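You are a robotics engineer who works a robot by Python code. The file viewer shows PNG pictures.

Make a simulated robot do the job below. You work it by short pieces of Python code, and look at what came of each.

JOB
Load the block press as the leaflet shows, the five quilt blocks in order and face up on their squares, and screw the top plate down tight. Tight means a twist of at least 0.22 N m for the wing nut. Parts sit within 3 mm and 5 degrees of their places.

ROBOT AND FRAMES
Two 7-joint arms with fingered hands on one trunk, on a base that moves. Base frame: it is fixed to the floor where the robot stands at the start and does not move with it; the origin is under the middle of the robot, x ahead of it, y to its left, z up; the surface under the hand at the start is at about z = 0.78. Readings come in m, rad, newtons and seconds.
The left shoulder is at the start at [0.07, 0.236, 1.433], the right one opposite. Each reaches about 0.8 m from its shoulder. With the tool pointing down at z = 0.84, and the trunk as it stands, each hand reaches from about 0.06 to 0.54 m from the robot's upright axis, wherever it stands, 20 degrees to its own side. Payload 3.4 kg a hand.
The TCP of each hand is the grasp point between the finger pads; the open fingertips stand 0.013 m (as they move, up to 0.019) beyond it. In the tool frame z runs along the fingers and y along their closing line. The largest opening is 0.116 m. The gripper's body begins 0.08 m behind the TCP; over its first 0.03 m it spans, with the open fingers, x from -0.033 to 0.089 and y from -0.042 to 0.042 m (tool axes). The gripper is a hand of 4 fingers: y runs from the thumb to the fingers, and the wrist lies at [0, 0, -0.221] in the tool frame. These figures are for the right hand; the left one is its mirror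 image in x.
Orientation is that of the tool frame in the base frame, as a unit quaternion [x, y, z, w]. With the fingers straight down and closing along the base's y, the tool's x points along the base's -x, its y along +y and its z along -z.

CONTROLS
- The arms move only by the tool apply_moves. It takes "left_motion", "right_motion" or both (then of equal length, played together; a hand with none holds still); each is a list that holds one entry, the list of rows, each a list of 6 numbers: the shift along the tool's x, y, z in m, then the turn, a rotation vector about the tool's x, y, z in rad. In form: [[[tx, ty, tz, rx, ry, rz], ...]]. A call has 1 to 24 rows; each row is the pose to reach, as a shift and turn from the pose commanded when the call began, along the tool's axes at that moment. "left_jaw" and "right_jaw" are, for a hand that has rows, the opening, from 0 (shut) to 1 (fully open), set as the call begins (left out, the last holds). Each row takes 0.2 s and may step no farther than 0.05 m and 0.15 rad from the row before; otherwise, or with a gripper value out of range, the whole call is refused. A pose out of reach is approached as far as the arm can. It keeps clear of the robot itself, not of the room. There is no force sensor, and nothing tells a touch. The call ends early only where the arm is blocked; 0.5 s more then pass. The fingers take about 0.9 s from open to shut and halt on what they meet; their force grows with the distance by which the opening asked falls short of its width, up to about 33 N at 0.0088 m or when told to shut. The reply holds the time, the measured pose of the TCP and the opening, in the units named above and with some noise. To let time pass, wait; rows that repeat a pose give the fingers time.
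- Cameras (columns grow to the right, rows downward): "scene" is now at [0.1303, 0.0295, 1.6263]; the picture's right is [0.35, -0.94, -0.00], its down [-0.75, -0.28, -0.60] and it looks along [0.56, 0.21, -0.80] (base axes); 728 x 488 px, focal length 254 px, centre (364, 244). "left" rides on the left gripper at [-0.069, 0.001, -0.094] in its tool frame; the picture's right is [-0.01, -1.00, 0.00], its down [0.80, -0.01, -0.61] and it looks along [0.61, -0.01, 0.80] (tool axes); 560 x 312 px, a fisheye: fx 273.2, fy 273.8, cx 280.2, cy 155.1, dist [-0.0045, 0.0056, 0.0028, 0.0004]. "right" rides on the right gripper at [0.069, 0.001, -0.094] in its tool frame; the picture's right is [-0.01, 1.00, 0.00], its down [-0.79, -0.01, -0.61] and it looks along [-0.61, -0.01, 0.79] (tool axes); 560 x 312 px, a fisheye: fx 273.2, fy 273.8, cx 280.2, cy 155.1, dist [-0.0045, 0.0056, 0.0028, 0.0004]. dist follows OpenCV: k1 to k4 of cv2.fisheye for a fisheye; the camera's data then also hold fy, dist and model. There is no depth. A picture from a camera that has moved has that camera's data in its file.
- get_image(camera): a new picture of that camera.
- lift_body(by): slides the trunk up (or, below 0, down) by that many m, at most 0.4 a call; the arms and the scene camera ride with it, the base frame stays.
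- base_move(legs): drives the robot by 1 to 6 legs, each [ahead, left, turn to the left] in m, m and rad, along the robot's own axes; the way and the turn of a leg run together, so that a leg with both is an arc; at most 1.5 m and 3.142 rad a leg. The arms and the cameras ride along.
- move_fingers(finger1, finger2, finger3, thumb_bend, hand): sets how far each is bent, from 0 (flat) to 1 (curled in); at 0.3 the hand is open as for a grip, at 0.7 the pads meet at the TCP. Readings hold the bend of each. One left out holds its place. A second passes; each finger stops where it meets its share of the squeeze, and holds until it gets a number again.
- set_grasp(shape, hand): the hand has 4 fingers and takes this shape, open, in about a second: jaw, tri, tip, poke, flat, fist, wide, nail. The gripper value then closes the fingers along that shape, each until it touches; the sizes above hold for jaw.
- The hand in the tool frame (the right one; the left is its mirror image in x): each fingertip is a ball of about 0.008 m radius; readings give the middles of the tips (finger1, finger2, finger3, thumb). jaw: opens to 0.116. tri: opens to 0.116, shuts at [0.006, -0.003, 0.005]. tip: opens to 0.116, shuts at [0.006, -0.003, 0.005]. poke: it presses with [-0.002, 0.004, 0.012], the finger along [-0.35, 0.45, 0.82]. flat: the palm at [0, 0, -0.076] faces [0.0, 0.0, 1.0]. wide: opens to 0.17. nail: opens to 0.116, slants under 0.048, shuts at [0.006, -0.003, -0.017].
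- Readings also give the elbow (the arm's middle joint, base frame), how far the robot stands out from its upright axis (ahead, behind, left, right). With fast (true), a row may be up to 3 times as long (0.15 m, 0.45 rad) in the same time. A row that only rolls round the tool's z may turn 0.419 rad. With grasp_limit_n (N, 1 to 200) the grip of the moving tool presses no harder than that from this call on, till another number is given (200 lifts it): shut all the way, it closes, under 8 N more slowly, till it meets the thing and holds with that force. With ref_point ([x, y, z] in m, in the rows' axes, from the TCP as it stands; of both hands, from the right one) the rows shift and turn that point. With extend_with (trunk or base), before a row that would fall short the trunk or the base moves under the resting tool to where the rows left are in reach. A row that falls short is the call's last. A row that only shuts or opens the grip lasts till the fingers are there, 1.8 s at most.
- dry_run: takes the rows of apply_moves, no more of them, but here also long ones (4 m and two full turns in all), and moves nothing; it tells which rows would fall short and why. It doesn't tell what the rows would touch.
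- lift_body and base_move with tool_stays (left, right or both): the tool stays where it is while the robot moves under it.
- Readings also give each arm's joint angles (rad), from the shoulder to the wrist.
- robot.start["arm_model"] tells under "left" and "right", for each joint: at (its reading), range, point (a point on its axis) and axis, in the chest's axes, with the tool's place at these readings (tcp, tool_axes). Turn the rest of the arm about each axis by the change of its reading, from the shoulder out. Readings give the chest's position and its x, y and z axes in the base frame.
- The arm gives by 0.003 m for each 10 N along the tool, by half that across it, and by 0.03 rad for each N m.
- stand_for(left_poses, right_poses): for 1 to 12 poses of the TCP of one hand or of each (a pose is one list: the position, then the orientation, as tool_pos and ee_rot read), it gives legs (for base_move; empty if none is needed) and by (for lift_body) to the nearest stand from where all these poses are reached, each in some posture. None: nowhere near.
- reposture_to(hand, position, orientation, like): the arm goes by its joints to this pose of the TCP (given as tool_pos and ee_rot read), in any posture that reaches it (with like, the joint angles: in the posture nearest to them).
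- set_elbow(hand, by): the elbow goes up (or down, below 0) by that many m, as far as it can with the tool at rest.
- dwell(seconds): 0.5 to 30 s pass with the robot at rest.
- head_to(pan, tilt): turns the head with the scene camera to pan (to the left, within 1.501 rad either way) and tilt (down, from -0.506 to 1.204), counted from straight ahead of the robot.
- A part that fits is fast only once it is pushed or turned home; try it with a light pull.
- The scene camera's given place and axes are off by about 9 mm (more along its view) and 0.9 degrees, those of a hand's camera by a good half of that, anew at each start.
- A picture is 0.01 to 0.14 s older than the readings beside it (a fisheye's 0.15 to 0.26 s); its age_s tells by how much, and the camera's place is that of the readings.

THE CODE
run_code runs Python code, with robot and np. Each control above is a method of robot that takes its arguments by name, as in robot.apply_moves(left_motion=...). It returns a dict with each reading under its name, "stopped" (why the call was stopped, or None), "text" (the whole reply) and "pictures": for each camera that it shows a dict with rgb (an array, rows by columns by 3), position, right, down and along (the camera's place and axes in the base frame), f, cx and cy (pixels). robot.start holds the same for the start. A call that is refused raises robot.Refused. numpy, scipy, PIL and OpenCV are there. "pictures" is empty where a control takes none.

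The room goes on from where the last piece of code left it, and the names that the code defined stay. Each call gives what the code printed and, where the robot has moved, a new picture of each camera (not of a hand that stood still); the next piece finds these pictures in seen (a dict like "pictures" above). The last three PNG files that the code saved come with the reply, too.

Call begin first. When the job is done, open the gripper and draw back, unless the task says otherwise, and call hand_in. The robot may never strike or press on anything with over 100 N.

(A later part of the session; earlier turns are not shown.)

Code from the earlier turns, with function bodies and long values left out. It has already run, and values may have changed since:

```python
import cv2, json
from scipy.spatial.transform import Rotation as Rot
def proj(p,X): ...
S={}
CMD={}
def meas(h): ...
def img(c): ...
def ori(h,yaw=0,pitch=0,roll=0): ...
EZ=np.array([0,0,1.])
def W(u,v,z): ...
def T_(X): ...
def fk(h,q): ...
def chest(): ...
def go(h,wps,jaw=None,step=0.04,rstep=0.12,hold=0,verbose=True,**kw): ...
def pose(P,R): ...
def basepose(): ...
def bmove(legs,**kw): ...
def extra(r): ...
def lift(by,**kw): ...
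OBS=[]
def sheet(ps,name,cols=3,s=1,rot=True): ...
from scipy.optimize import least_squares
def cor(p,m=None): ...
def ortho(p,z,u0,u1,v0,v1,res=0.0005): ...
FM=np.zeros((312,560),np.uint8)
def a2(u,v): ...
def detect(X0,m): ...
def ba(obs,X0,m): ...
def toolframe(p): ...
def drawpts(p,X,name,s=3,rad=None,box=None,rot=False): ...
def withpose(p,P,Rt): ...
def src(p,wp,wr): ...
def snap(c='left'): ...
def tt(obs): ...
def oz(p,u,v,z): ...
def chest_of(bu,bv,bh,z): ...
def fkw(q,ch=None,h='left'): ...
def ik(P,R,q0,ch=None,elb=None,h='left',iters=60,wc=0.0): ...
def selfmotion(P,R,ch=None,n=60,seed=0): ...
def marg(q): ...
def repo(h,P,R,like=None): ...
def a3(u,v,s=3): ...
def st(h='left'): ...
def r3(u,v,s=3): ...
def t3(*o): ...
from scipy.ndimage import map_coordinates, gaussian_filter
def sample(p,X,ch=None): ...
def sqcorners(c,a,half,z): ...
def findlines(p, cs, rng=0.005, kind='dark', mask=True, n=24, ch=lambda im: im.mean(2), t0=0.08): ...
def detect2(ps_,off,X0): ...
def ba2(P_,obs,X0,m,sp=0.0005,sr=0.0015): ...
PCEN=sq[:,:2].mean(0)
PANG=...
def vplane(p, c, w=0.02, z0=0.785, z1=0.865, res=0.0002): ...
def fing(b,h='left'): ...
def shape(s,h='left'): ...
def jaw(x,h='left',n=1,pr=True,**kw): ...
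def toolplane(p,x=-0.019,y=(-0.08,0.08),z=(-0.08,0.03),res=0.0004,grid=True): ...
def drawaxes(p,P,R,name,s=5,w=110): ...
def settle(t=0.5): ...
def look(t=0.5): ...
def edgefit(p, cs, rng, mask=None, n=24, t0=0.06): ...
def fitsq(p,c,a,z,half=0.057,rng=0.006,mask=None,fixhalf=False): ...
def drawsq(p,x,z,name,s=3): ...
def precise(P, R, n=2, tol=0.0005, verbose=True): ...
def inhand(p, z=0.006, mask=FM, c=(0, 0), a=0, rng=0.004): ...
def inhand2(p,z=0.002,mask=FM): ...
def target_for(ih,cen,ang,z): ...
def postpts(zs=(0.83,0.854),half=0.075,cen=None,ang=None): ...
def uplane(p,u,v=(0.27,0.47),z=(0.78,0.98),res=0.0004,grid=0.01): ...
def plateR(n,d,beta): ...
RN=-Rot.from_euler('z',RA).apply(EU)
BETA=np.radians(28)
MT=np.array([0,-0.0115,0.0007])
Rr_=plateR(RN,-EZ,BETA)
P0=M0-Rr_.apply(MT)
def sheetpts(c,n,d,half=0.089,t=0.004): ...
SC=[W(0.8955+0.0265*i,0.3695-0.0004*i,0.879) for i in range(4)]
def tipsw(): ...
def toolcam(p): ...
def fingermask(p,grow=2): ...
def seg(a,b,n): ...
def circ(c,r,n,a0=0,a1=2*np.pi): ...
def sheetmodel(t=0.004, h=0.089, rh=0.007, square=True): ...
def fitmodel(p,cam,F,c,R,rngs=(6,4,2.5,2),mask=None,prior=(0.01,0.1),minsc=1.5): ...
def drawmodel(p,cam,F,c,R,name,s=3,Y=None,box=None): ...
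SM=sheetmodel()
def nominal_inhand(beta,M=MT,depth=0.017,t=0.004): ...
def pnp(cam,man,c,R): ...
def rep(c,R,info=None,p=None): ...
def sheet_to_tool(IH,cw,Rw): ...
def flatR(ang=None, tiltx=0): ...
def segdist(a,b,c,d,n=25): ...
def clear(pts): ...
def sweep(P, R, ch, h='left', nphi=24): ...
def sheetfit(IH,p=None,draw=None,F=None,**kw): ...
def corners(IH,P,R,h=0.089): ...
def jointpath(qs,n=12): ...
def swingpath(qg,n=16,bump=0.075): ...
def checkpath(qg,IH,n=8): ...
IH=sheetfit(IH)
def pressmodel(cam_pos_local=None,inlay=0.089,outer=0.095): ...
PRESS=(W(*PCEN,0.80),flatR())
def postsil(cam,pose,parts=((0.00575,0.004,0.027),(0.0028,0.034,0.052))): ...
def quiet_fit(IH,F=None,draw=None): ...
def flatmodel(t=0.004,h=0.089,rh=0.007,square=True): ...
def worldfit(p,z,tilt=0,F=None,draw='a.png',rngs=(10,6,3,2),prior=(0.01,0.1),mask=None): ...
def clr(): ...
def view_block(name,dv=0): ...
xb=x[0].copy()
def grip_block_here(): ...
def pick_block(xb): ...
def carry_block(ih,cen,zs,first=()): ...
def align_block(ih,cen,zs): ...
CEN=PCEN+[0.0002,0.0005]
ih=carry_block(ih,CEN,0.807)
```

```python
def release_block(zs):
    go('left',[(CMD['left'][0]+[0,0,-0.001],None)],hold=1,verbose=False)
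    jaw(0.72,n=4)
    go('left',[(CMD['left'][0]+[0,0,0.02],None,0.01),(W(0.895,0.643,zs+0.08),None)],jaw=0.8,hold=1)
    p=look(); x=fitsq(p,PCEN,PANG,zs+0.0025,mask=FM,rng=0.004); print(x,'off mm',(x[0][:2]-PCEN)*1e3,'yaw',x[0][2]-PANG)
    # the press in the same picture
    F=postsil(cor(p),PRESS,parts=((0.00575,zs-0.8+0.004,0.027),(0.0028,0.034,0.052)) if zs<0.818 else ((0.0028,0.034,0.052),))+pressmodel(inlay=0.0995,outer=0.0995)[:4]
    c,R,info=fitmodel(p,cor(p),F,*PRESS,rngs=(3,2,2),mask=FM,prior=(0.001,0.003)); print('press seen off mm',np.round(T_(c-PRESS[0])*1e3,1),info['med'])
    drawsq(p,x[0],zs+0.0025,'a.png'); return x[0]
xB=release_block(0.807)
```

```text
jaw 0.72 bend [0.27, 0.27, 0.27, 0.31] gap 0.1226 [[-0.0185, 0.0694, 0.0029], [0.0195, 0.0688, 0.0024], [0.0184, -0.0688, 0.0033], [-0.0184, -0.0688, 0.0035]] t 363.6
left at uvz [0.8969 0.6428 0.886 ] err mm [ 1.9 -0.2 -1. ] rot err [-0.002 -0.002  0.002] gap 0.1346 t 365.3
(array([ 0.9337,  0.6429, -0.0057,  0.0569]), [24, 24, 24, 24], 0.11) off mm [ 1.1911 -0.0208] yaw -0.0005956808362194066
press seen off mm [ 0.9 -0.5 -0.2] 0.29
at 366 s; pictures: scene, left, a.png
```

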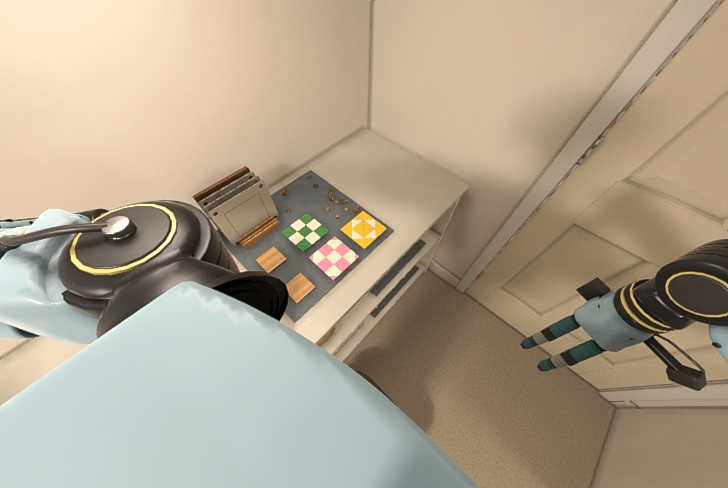

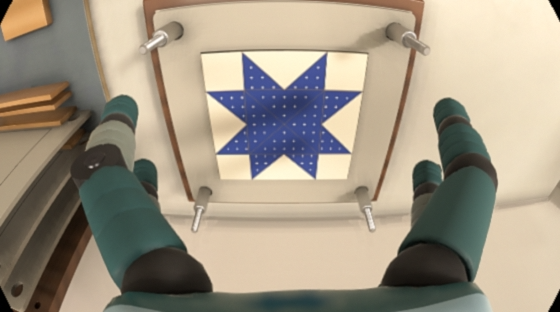

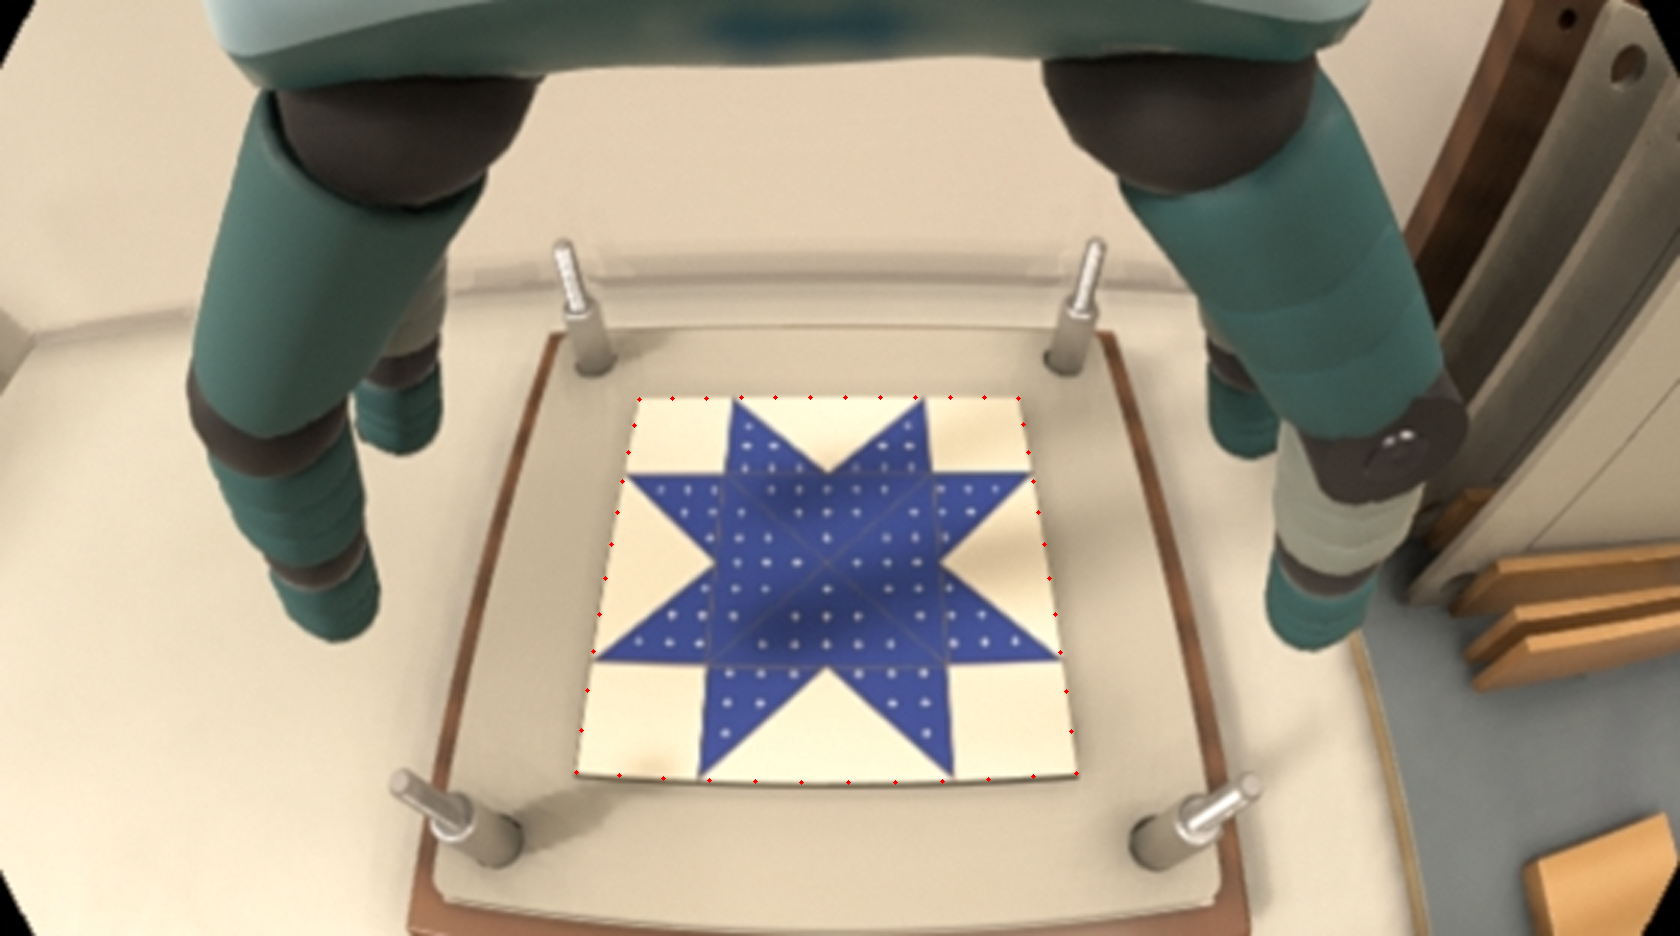

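```python
def to_rack(i,t=0.004,uc=None):
    global P0,Rr_
    P=T_(CMD['left'][0])
    go('left',[(W(0.90,0.63,0.95),None),(W(0.90,0.60,1.03),None)],hold=0); shape('jaw')
    lift(1.41-S['chest position'][2],tool_stays='left')
    bu,bv,bh=basepose(); bmove([[bv-0.66,0.252-bu,-1.582-bh]],tool_stays='left')
    go('left',[(None,None)],grasp_limit_n=200,jaw=0.3,verbose=False)
    fing([0.66,0.66,0.605,0.605])
    Rr_=plateR(RN,-EZ,BETA); M0=W(uc or T_(SC[i])[0],0.369,0.951); P0=M0-Rr_.apply(MT)
    go('left',[(W(0.88,0.48,1.03),ori('left',-0.6,0.15)),(P0+W(0.002,0,0.07),Rr_),(P0+W(0.002,0,0.032),Rr_,0.015)],hold=1); st()
    p=look(); print(tipsw())
    drawpts(p,np.concatenate([sheetpts(SC[k],RN,-EZ) for k in range(i,min(i+2,4))]),'a.png',rot=True)
to_rack(1)
```

```text
left at uvz [0.9017 0.6017 1.0308] err mm [1.7 1.7 0.8] rot err [-0.002 -0.002  0.002] gap 0.1349 t 368.1
jaw bend [0.29, 0.29, 0.3, 0.28] gap 0.1157 [[-0.0191, 0.0668, 0.0044], [0.0197, 0.0671, 0.0044], [0.0187, -0.0666, 0.0034], [-0.019, -0.0671, 0.0049]]
chest [0.2581 0.6176 1.4063]
base u,v,h [ 0.251   0.6653 -1.58  ] t 373.3
bend [0.66, 0.66, 0.6, 0.6] gap 0.021 [[-0.0186, 0.0141, 0.0052], [0.0196, 0.0139, 0.0052], [0.0195, -0.0228, 0.0046], [-0.0184, -0.023, 0.0052]]
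left at uvz [0.9146 0.3697 0.9782] err mm [ 1.1  0.5 -0. ] rot err [-0.001  0.005  0.   ] gap 0.0212 t 379.9
q [0.805, 1.628, -1.63, 1.552, 0.956, -0.815, -1.18] elbow [0.7585 0.5775 1.3997] chest z 1.4062
[[0.9048 0.3885 0.9668]
 [0.9045 0.3503 0.967 ]
 [0.9359 0.3503 0.9841]
 [0.9377 0.3879 0.9841]]
at 380 s; pictures: scene, right, left, a.png
```

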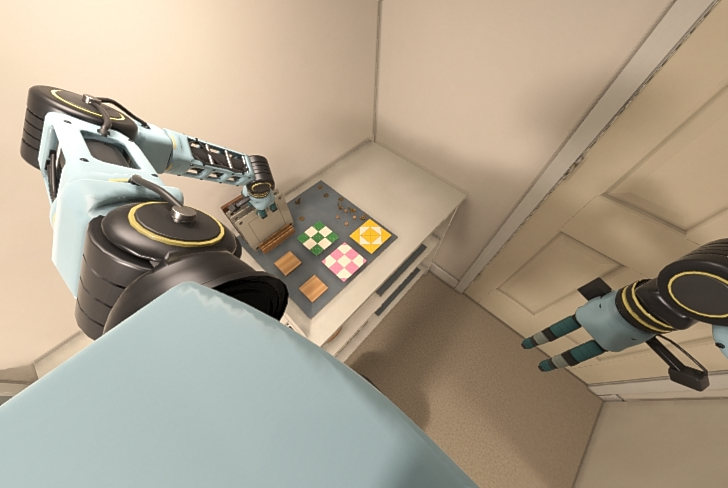

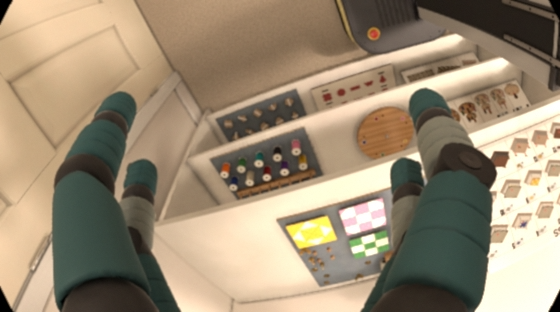

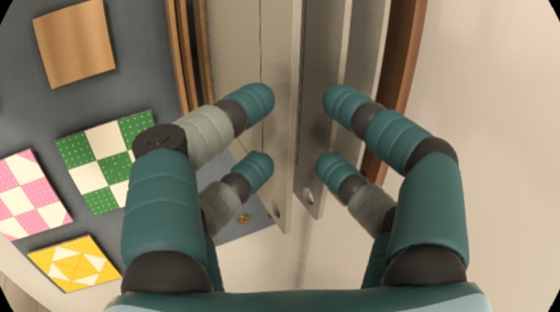

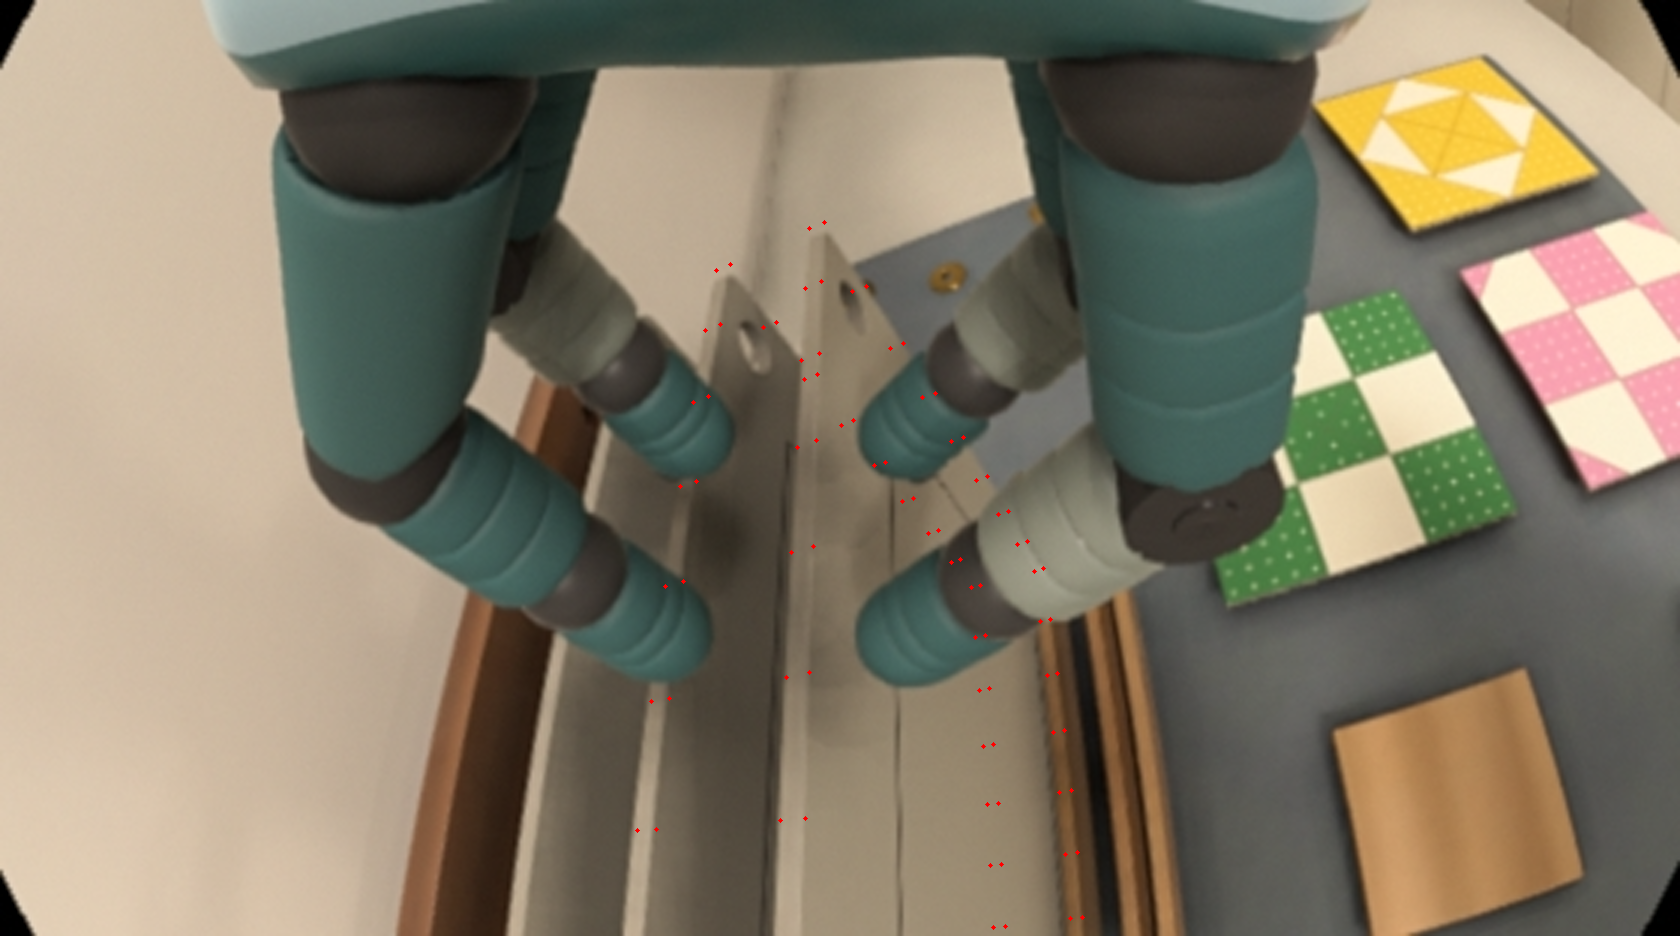

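```python
def grab_sheet():
    global IH
    go('left',[(P0+W(0.002,0,0.024),Rr_,0.005),(P0+W(0.0015,0,-0.001),Rr_,0.005)],hold=1); print(tipsw())
    fing([0.74,0.74,0.625,0.625])
    go('left',[(P0+W(0.0035,0,-0.001),Rr_)],hold=1,verbose=False)
    fing([0.77,0.77,None,None]); fing([None,None,0.72,0.68]); settle(1.0); print(S['left_bend'],S['left_fingertips']); print(tipsw())
    go('left',[(CMD['left'][0]+W(0,0,0.036),None,0.006)],hold=1)
    c,R=nominal_inhand(np.radians(26),np.array([0,-0.006,0.002]),0.019)
    IH=sheetfit((c,R),rngs=(12,8,4,2.5,2)); IH=sheetfit(IH,p=OBS[-1],draw='a.png'); print(S['left_bend'],S['left_fingertips'])
grab_sheet()
```

```text
left at uvz [0.9144 0.3694 0.9438] err mm [ 1.3  0.3 -1.4] rot err [-0.001  0.005  0.   ] gap 0.0212 t 382.5
[[0.9045 0.3882 0.9326]
 [0.9042 0.35   0.9328]
 [0.9356 0.35   0.9499]
 [0.9374 0.3875 0.9499]]
bend [0.74, 0.74, 0.62, 0.62] gap 0.0071 [[-0.0183, 0.0022, 0.0003], [0.0188, 0.0012, -0.0009], [0.0191, -0.0203, 0.005], [-0.0186, -0.0198, 0.0053]]
bend [0.78, 0.78, 0.61, 0.61] gap 0.0027 [[-0.0192, -0.0046, -0.0039], [0.0186, -0.0051, -0.0038], [0.0184, -0.0205, 0.0049], [-0.0186, -0.0198, 0.0053]]
bend [0.76, 0.76, 0.64, 0.68] gap 0.0016 [[-0.0187, -0.0019, -0.0037], [0.0188, -0.0021, -0.0024], [0.0194, -0.0147, 0.0053], [-0.0196, -0.0141, 0.0065]]
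[0.77, 0.77, 0.64, 0.68] [[-0.0187, -0.0019, -0.0037], [0.0186, -0.0021, -0.0042], [0.019, -0.0157, 0.0062], [-0.0185, -0.0151, 0.0071]]
[[0.915  0.3881 0.9497]
 [0.9144 0.3508 0.9504]
 [0.9313 0.3502 0.9474]
 [0.9317 0.3877 0.9462]]
left at uvz [0.9159 0.3684 0.9808] err mm [ 0.8 -0.8 -0.4] rot err [0.    0.004 0.   ] gap 0.0002 t 389.8
in hand: pinch-edge mid [ 0.033  -0.0234  0.0155] beta 33.9 x axis [ 0.9994 -0.005  -0.0355]
{'n': 120, 'med': 0.18, 'per': {0: (11, 0.33), 2: (1, -1.91), 3: (1, 0.04), 4: (50, -0.06), 5: (1, 2.0), 6: (10, 0.17), 7: (29, 0.01), 8: (9, 0.68), 11: (8, 0.79)}, 'sd': array([0.0003, 0.    , 0.0003, 0.0011, 0.0022, 0.0007])}
world centre [0.9314 0.3327 0.8896] n [-0.9939  0.0287  0.1066] x [-0.0251 -0.9991  0.035 ]
in hand: pinch-edge mid [ 0.0355 -0.0237  0.0168] beta 34.1 x axis [ 0.9996 -0.0065 -0.028 ]
{'n': 120, 'med': 0.22, 'per': {0: (11, 0.12), 2: (2, -1.92), 3: (1, -0.24), 4: (50, -0.0), 5: (1, 1.71), 6: (10, 0.08), 7: (29, 0.02), 8: (7, 0.24), 11: (9, 0.45)}, 'sd': array([0.0004, 0.    , 0.0004, 0.0015, 0.0035, 0.0008])}
world centre [0.9319 0.3306 0.8886] n [-0.9937  0.0234  0.11  ] x [-0.0203 -0.9994  0.0291]
[0.76, 0.77, 0.64, 0.68] [[-0.0196, -0.0029, -0.0019], [0.0187, -0.003, -0.002], [0.0201, -0.0166, 0.0059], [-0.0186, -0.0152, 0.0066]]
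at 390 s; pictures: scene, left, a.png
```

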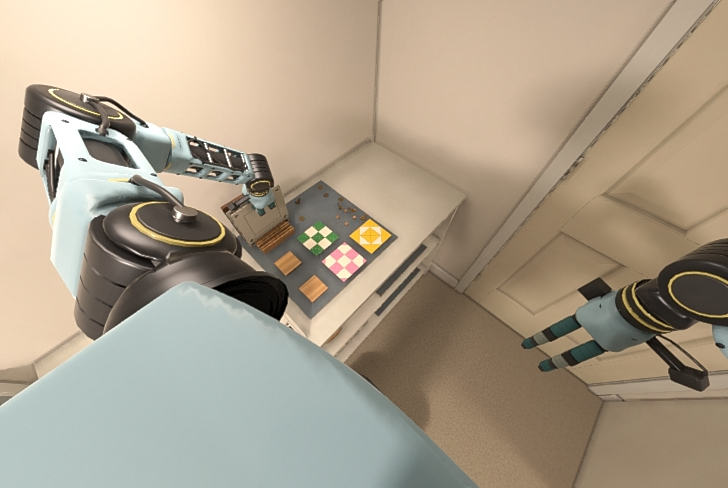

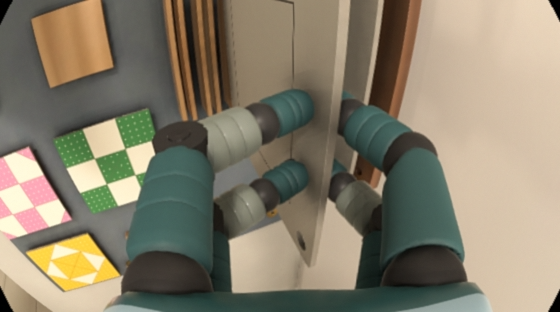

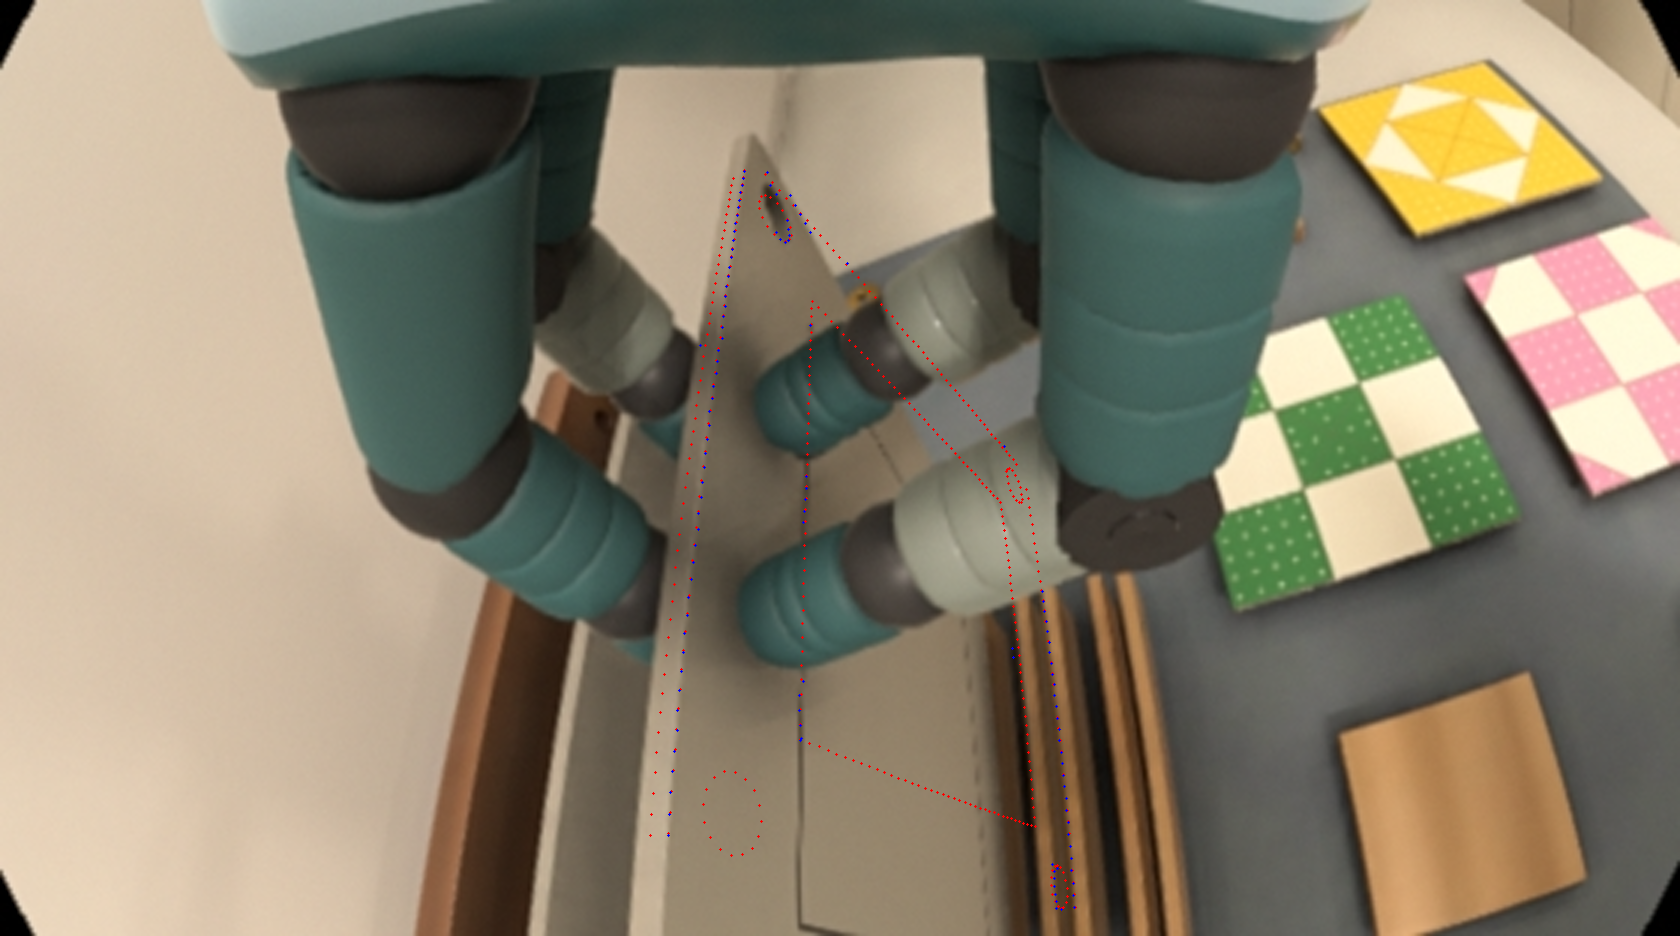

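```python
def pose_guess(beta,tw,M,depth,t=0.004):
    c,R=nominal_inhand(np.radians(beta),M,depth,t); d=-R.apply([0,1,0]); Q=Rot.from_rotvec(d*tw)
    return M+Q.apply(c-M),Q*R
def multifit(p,F=None,t=0.004,draw='a.png',betas=(17,21,25,29),tws=(-0.08,-0.03,0.02)):
    F=F or SM; cam=toolcam(p); mk=fingermask(p); best=None
    tl=np.array(p['tips']); M=tl.mean(0)*[0,1,1]
    for b in betas:
        for tw in tws:
            c,R=pose_guess(b,tw,M,0.019,t)
            c,R,info=fitmodel(p,cam,F,c,R,mask=mk,rngs=(6,4,2.5,2),prior=(0.001,0.03))
            sc=info['n']*(1-info['med'])
            if best is None or sc>best[0]: best=(sc,c,R)
    return sheetfit(best[1:],p=p,draw=draw,F=F)
IH=multifit(OBS[-1]); print(corners(IH,*meas('left')))
```

```text
in hand: pinch-edge mid [-0.0043 -0.0163 -0.0174] beta 22.0 x axis [ 0.9999 -0.0138  0.0066]
{'n': 155, 'med': 0.19, 'per': {0: (18, -0.25), 1: (9, 0.33), 2: (6, 0.05), 4: (43, 0.09), 5: (28, 0.08), 6: (17, -0.0), 7: (23, 0.18), 8: (11, 0.5)}, 'sd': array([0.0006, 0.    , 0.0003, 0.0009, 0.0029, 0.0006])}
world centre [0.9288 0.3729 0.9148] n [-0.9949 -0.0025 -0.1008] x [ 0.0023 -1.      0.0019]
[[0.9203 0.2837 1.0035]
 [0.9384 0.2836 0.8264]
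 [0.9381 0.4616 0.8263]
 [0.92   0.4617 1.0034]]
at 390 s; pictures: a.png
```

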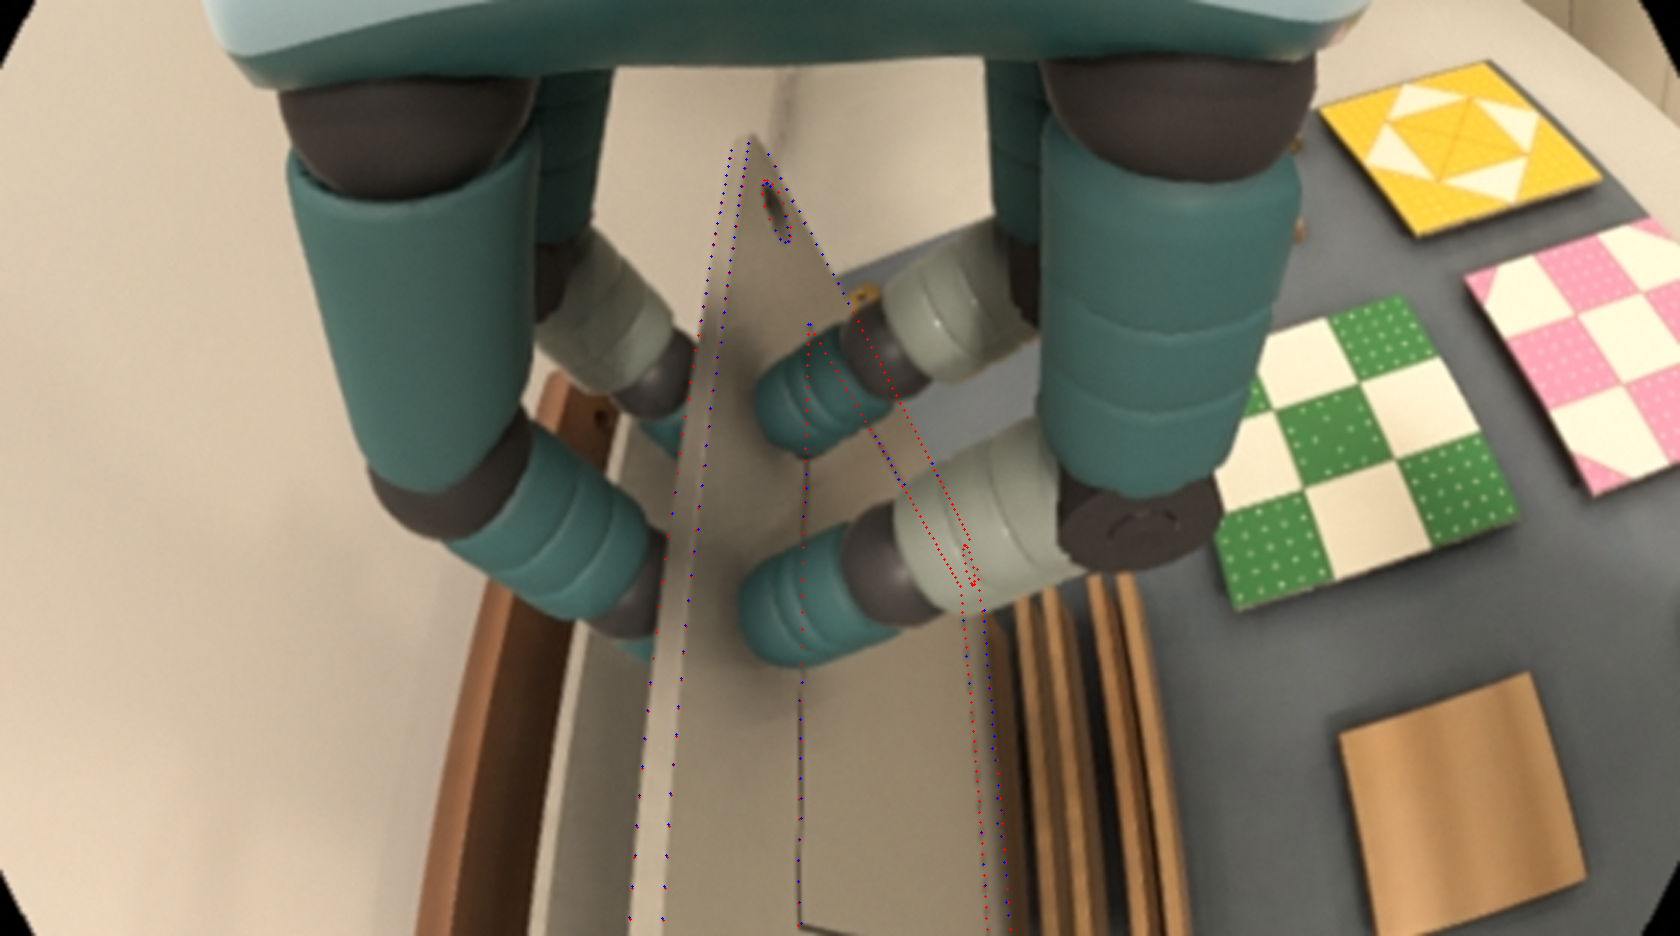

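```python
def to_stand(u_tcp=0.862):
    global IH
    P=T_(CMD['left'][0])
    go('left',[(W(P[0]-0.012,P[1],P[2]+0.008),None),(W(u_tcp,P[1],1.05),None)],step=0.012,hold=1); st()
    bu,bv,bh=basepose(); bmove([[(bv-1.035)/2,(0.252-bu),-1.582-bh]])
    bu,bv,bh=basepose(); bmove([[(bv-1.035),(0.252-bu),-1.582-bh]])
    st()
to_stand()
IH=sheetfit(IH,draw='a.png'); print(S['left_bend'],S['left_fingertips'])
```

```text
left at uvz [0.8622 0.3682 1.0485] err mm [ 0.2 -0.9 -1.5] rot err [0.    0.004 0.   ] gap 0.0002 t 392.5
q [0.876, 1.822, -1.524, 1.908, 0.953, -1.051, -1.147] elbow [0.7572 0.6172 1.4269] chest z 1.4043
base u,v,h [ 0.256   0.8472 -1.588 ] t 394.9
base u,v,h [ 0.2469  1.0375 -1.581 ] t 397.3
q [0.876, 1.82, -1.522, 1.908, 0.948, -1.058, -1.143] elbow [0.7612 0.9873 1.428 ] chest z 1.4028
in hand: pinch-edge mid [-0.004  -0.0164 -0.0169] beta 22.0 x axis [ 0.9999 -0.0143  0.0043]
{'n': 179, 'med': 0.19, 'per': {0: (18, -0.2), 1: (8, 0.0), 2: (31, -0.12), 4: (43, 0.1), 5: (29, 0.01), 6: (23, 0.01), 7: (15, -0.08), 8: (12, 0.45)}, 'sd': array([0.0005, 0.    , 0.0003, 0.0008, 0.0024, 0.0005])}
world centre [0.877  0.7473 0.9834] n [-0.9946 -0.0018 -0.1036] x [ 0.0015 -1.      0.0027]
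[0.76, 0.76, 0.64, 0.68] [[-0.0196, -0.0029, -0.0019], [0.0187, -0.003, -0.002], [0.0201, -0.0166, 0.0059], [-0.0186, -0.0152, 0.0066]]
at 398 s; pictures: scene, right, left, a.png
```

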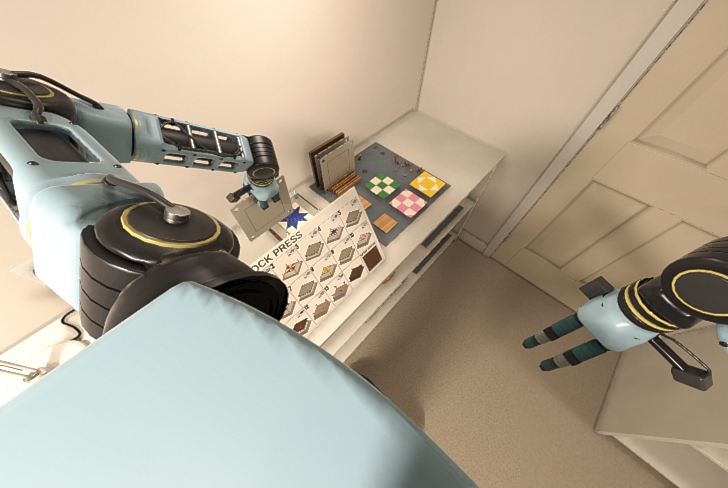

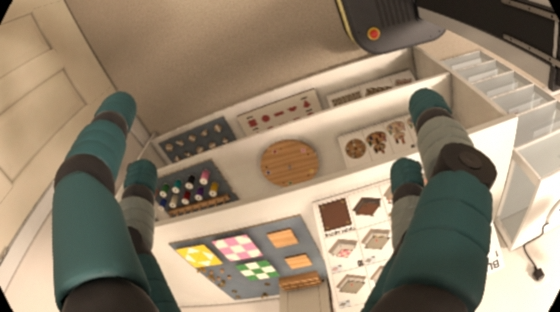

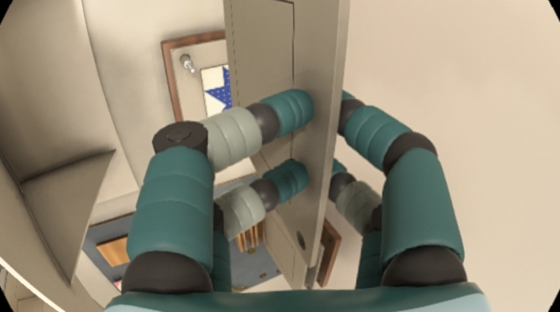

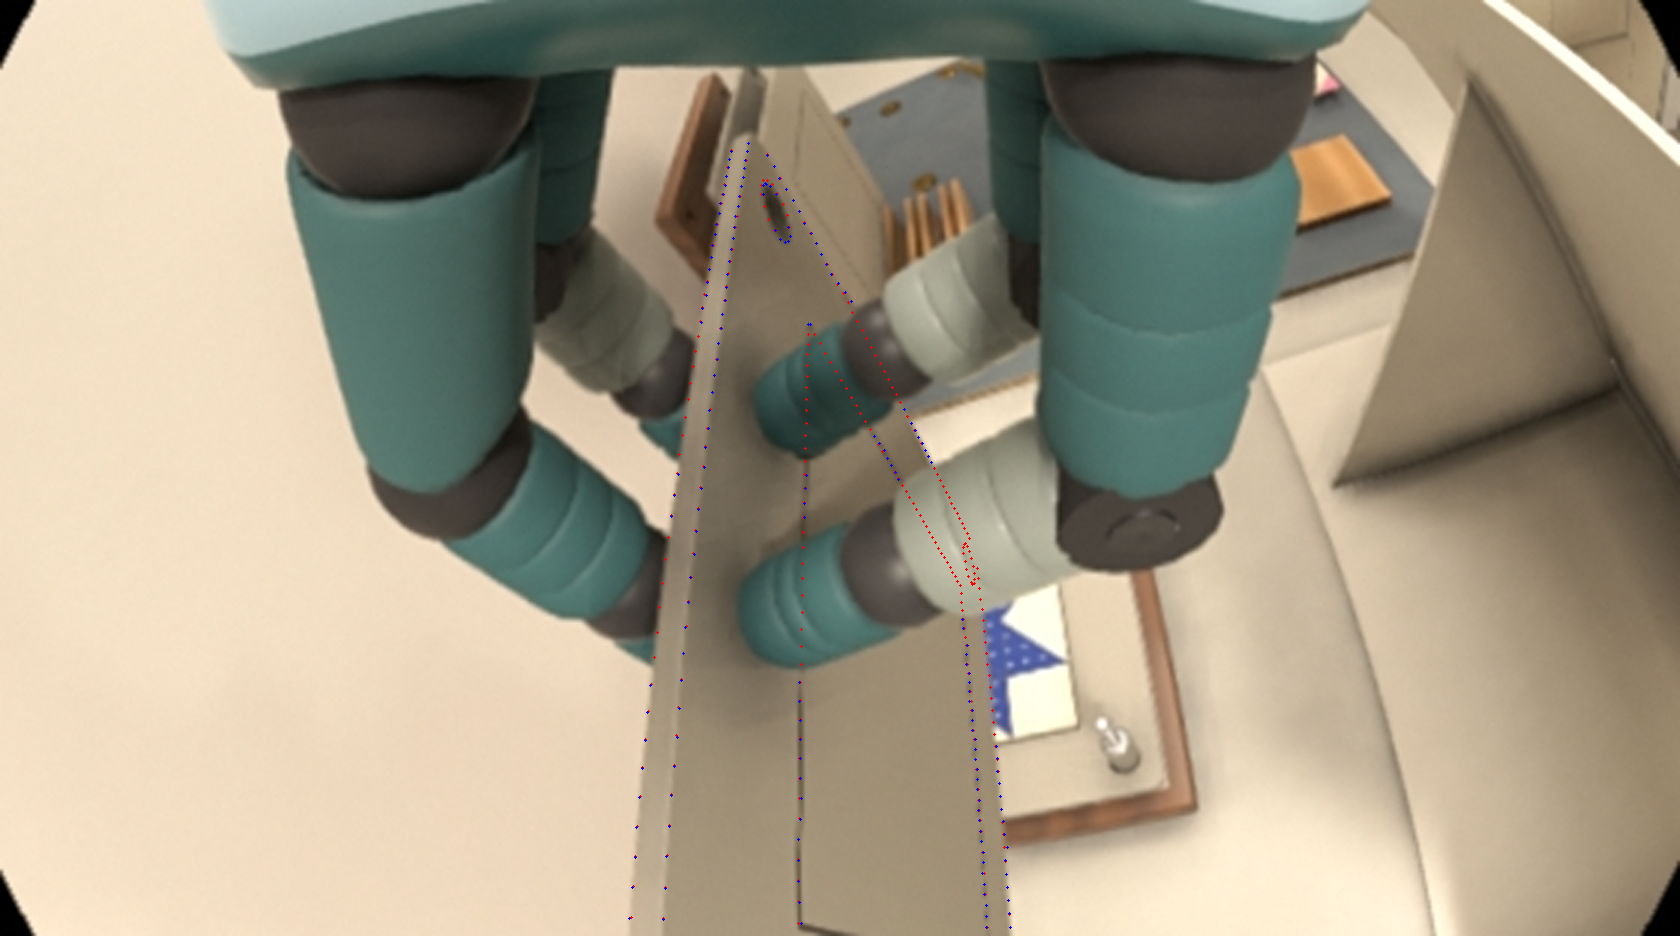

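```python
def fitmodel(p,cam,F,c,R,rngs=(6,4,2.5,2),mask=None,prior=(0.01,0.1),minsc=1.5):
    im=cv2.GaussianBlur(p['rgb'].astype(np.float32),(0,0),0.6); c0=np.array(c); R0=R; x=np.zeros(6)
    for rg in rngs:
        c=c0+x[:3]; R=Rot.from_rotvec(x[3:])*R0; O=[]
        for fi,(kind,X,Tn) in enumerate(F):
            px=proj(cam,c+R.apply(X)); p2=proj(cam,c+R.apply(X+1e-4*Tn)); t=p2-px; t/=np.linalg.norm(t,axis=1)[:,None]; nn=np.c_[-t[:,1],t[:,0]]
            ss=np.arange(-rg-2,rg+2.01,0.1)
            for i in range(len(X)):
                u,v=px[i]
                if not(3<u<557 and 0.6<v<309): continue
                if mask is not None and mask[int(round(v)),int(round(u))]: continue
                G=px[i]+ss[:,None]*nn[i]
                val=sum(cv2.remap(im,(G[:,0]+o*t[i,0]).astype(np.float32)[None],(G[:,1]+o*t[i,1]).astype(np.float32)[None],cv2.INTER_CUBIC,borderMode=cv2.BORDER_REPLICATE)[0] for o in(-1,0,1))/3
                val=gaussian_filter(val,(3,0))
                if kind=='dark': g=val.mean(1); sc=np.minimum(g[:-40],g[40:])-g[20:-20]
                else: sc=np.linalg.norm(val[25:-15]-val[15:-25],axis=1)/1.7
                s2=ss[20:-20]; j=np.argmax(sc*np.exp(-0.5*(s2/(rg*1.0))**2))
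                while 0<j<len(sc)-1 and (sc[j+1]>sc[j] or sc[j-1]>sc[j]): j+= 1 if sc[j+1]>sc[j-1] else -1
                if j in(0,len(sc)-1) or sc[j]<minsc: continue
                O.append((X[i],nn[i],px[i]+s2[j]*nn[i],fi))
        X=np.array([o[0] for o in O]); N=np.array([o[1] for o in O]); Y=np.array([o[2] for o in O])
        def f(x): return np.r_[((proj(cam,c0+x[:3]+(Rot.from_rotvec(x[3:])*R0).apply(X))-Y)*N).sum(1)/0.3,x[:3]/prior[0],x[3:]/prior[1]]
        s=least_squares(f,x,loss='cauchy',f_scale=1.5,x_scale=1e-3); x=s.x
    res=s.fun[:-6]*0.3; ids=np.array([o[3] for o in O])
    info=dict(n=len(O),med=round(float(np.median(np.abs(res))),2),per={int(k):(int((ids==k).sum()),round(float(np.median(res[ids==k])),2)) for k in np.unique(ids)},sd=np.sqrt(np.diag(np.linalg.inv(s.jac.T@s.jac))),Y=Y)
    return c0+x[:3],Rot.from_rotvec(x[3:])*R0,info
SM[3]=('dark',)+seg((-0.0576,0.0,0),(-0.0576,0.0576,0),40)
def swing_level(IH,zmin=0.89,step=0.02,rstep=0.07):
    zc=S['chest position'][2]
    Pg,Rg=sheet_to_tool(IH,W(0.88,0.665,zc-0.335),flatR())
    qg,e,pts=ik(Pg,Rg,[0.4,1.8,-1.75,1.5,1.25,0.95,0.3]); print('goal',qg,e)
    for it in range(12):
        q=np.array(S['left_joint angles']); dq=qg-q
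        if (CMD['left'][1].inv()*Rg).magnitude()<0.35:
            go('left',[(Pg,Rg)],step=step,rstep=rstep,hold=1,verbose=False); break
        a=min(1,0.4/np.abs(dq[3:]).max())
        P0_,_,_,_=fkw(q); off=CMD['left'][0]-P0_; wp=[]
        for P,R,pts in jointpath([q,q+a*dq],3):
            P=P+off; cs=corners(IH,P,R)
            P=P+W(min(0,1.02-cs[:,0].max()),0,max(0,zmin-cs[:,2].min())); wp.append((P,R))
        cs=corners(IH,*wp[-1])
        assert cs[:,0].min()>0.76 and cs[:,1].min()>0.5, cs
        r=go('left',wp,step=step,rstep=rstep,verbose=False); print(np.round(S['left_joint angles'],2),T_(S['left_tool_pos']),np.round(cs[:,2].min(),3))
        if r.get('fail') or S['left_joint angles'][4]>2.4: print('abort'); return False
    st(); return True
ok=swing_level(IH)
IH=sheetfit(IH,draw='a.png'); print(S['left_bend'],S['left_fingertips'])
```

```text
goal [ 0.4011  1.8027 -1.804   1.4685  1.3345  1.0579  0.3597] 6.110990641827535e-09
[ 0.94  1.96 -1.55  1.94  1.14 -0.8  -1.01] [0.8524 0.7275 1.066 ] 0.89
[ 0.99  1.99 -1.66  1.88  1.26 -0.5  -0.84] [0.8551 0.7092 1.061 ] 0.89
[ 1.06  1.96 -1.84  1.79  1.31 -0.18 -0.64] [0.8678 0.6942 1.0449] 0.896
[ 0.72  1.9  -1.75  1.68  1.41  0.26 -0.37] [0.883  0.6927 1.0423] 0.93
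[ 0.67  1.86 -1.85  1.58  1.34  0.63 -0.  ] [0.8909 0.705  1.0534] 0.989
[ 0.62  1.82 -1.95  1.48  1.28  0.98  0.35] [0.8865 0.7278 1.0704] 1.059
q [0.616, 1.836, -1.962, 1.489, 1.272, 1.012, 0.361] elbow [0.7597 0.9948 1.4321] chest z 1.4015
in hand: pinch-edge mid [-0.0093 -0.0171 -0.0214] beta 21.9 x axis [ 0.9988 -0.0155  0.0454]
{'n': 72, 'med': 0.24, 'per': {0: (17, -0.03), 1: (1, 0.26), 4: (26, -0.03), 5: (5, 0.47), 6: (11, -0.03), 8: (9, 0.42), 9: (3, -0.5)}, 'sd': array([0.0014, 0.0001, 0.0005, 0.0031, 0.008 , 0.0017])}
world centre [0.8714 0.6709 1.0694] n [ 0.0133 -0.0047  0.9999] x [ 0.9991 -0.0401 -0.0135]
[0.76, 0.76, 0.64, 0.68] [[-0.0196, -0.0029, -0.0019], [0.0187, -0.003, -0.002], [0.0201, -0.0166, 0.0059], [-0.0186, -0.0152, 0.0066]]
at 410 s; pictures: scene, left, a.png
```

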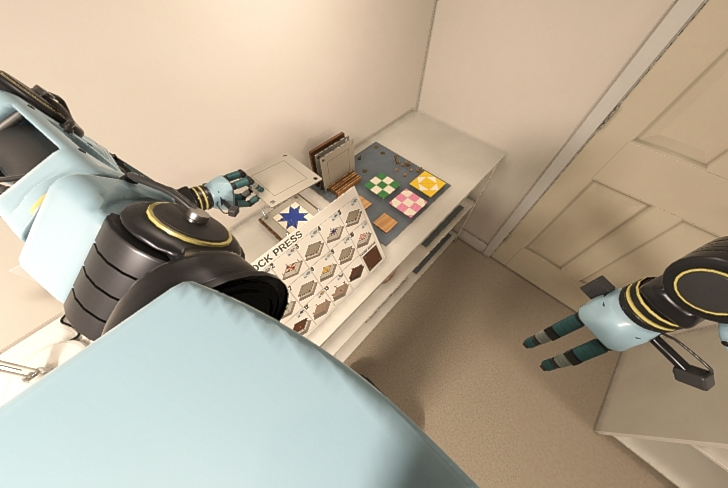

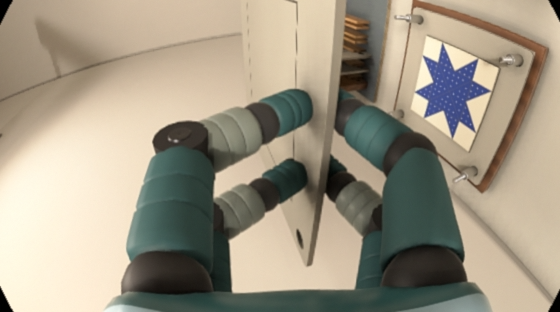

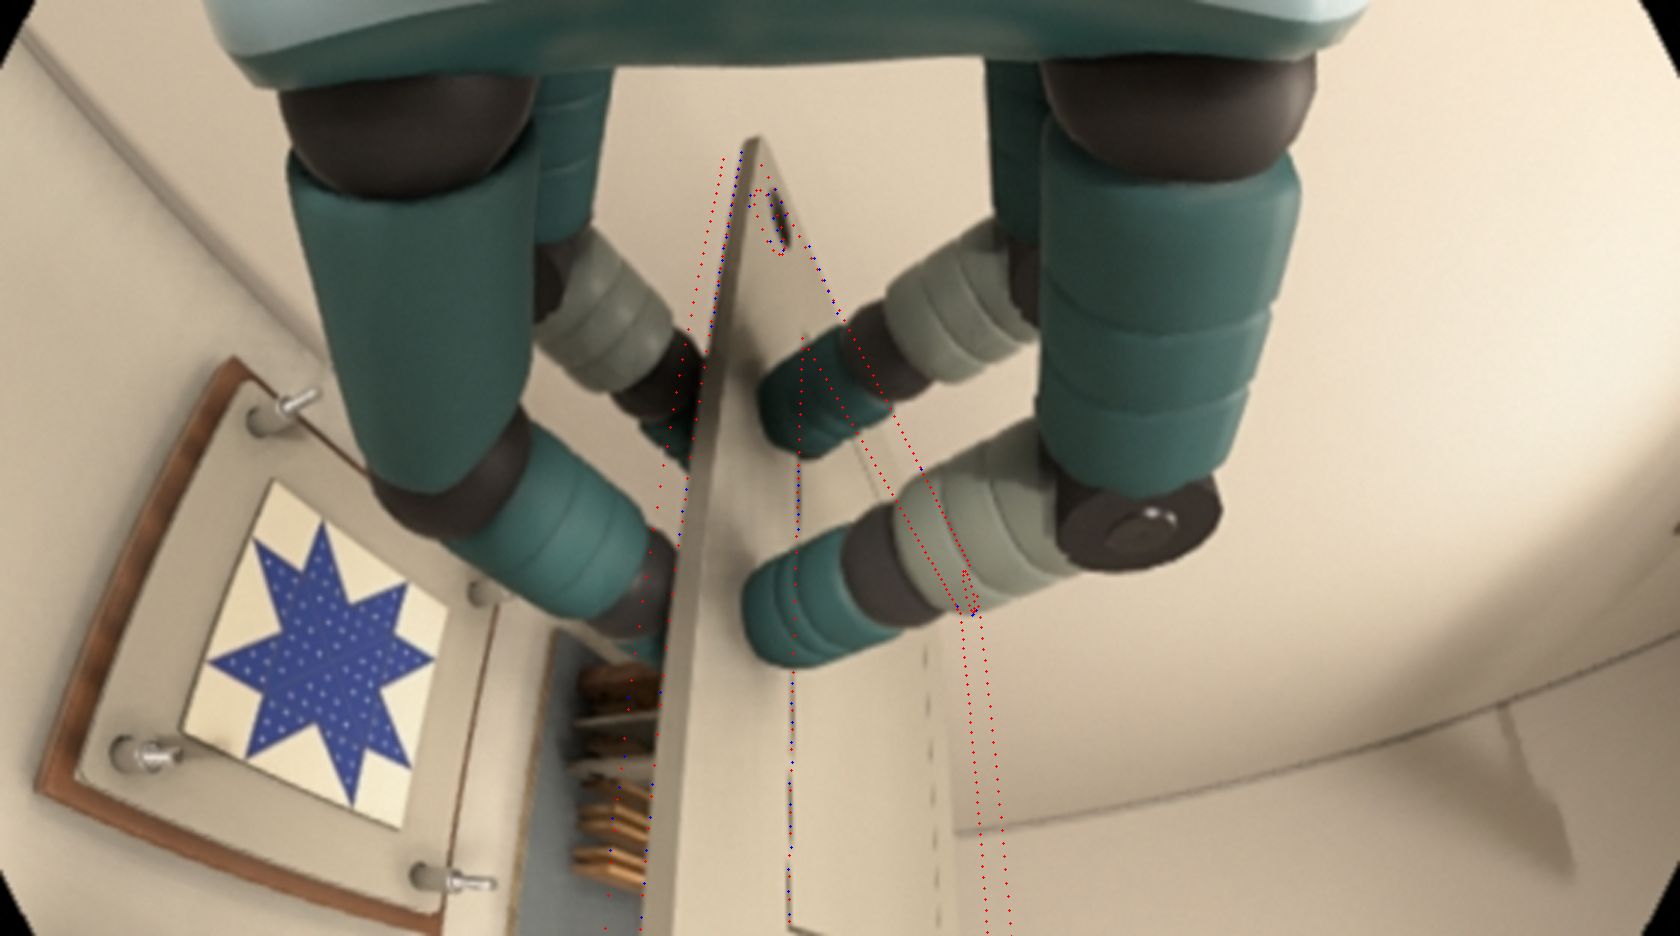

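```python
IH=multifit(OBS[-1],betas=(12,15,18),tws=(-0.03,0.0))
IH=sheetfit(IH,p=look(2),draw='a.png')
```

```text
in hand: pinch-edge mid [-0.001  -0.0152 -0.0155] beta 16.7 x axis [ 0.9998 -0.0085  0.0189]
{'n': 180, 'med': 0.28, 'per': {0: (18, -0.8), 1: (8, -0.12), 2: (24, -0.05), 3: (4, 0.03), 4: (37, 0.4), 5: (27, -0.3), 6: (22, 0.08), 7: (24, 0.05), 8: (16, 0.39)}, 'sd': array([0.0002, 0.    , 0.0003, 0.0006, 0.0025, 0.0006])}
world centre [0.8816 0.6649 1.061 ] n [-0.0048 -0.0957  0.9954] x [ 0.9998 -0.0183  0.0031]
in hand: pinch-edge mid [-0.001  -0.0152 -0.0155] beta 16.7 x axis [ 0.9998 -0.0085  0.0184]
{'n': 185, 'med': 0.29, 'per': {0: (18, -0.82), 1: (9, -0.2), 2: (24, -0.08), 3: (4, 0.03), 4: (40, 0.4), 5: (29, -0.29), 6: (21, 0.12), 7: (24, -0.0), 8: (16, 0.39)}, 'sd': array([0.0002, 0.    , 0.0003, 0.0007, 0.0027, 0.0006])}
world centre [0.8817 0.6648 1.0609] n [-0.0049 -0.0955  0.9954] x [ 0.9998 -0.0178  0.0032]
at 412 s; pictures: scene, a.png
```

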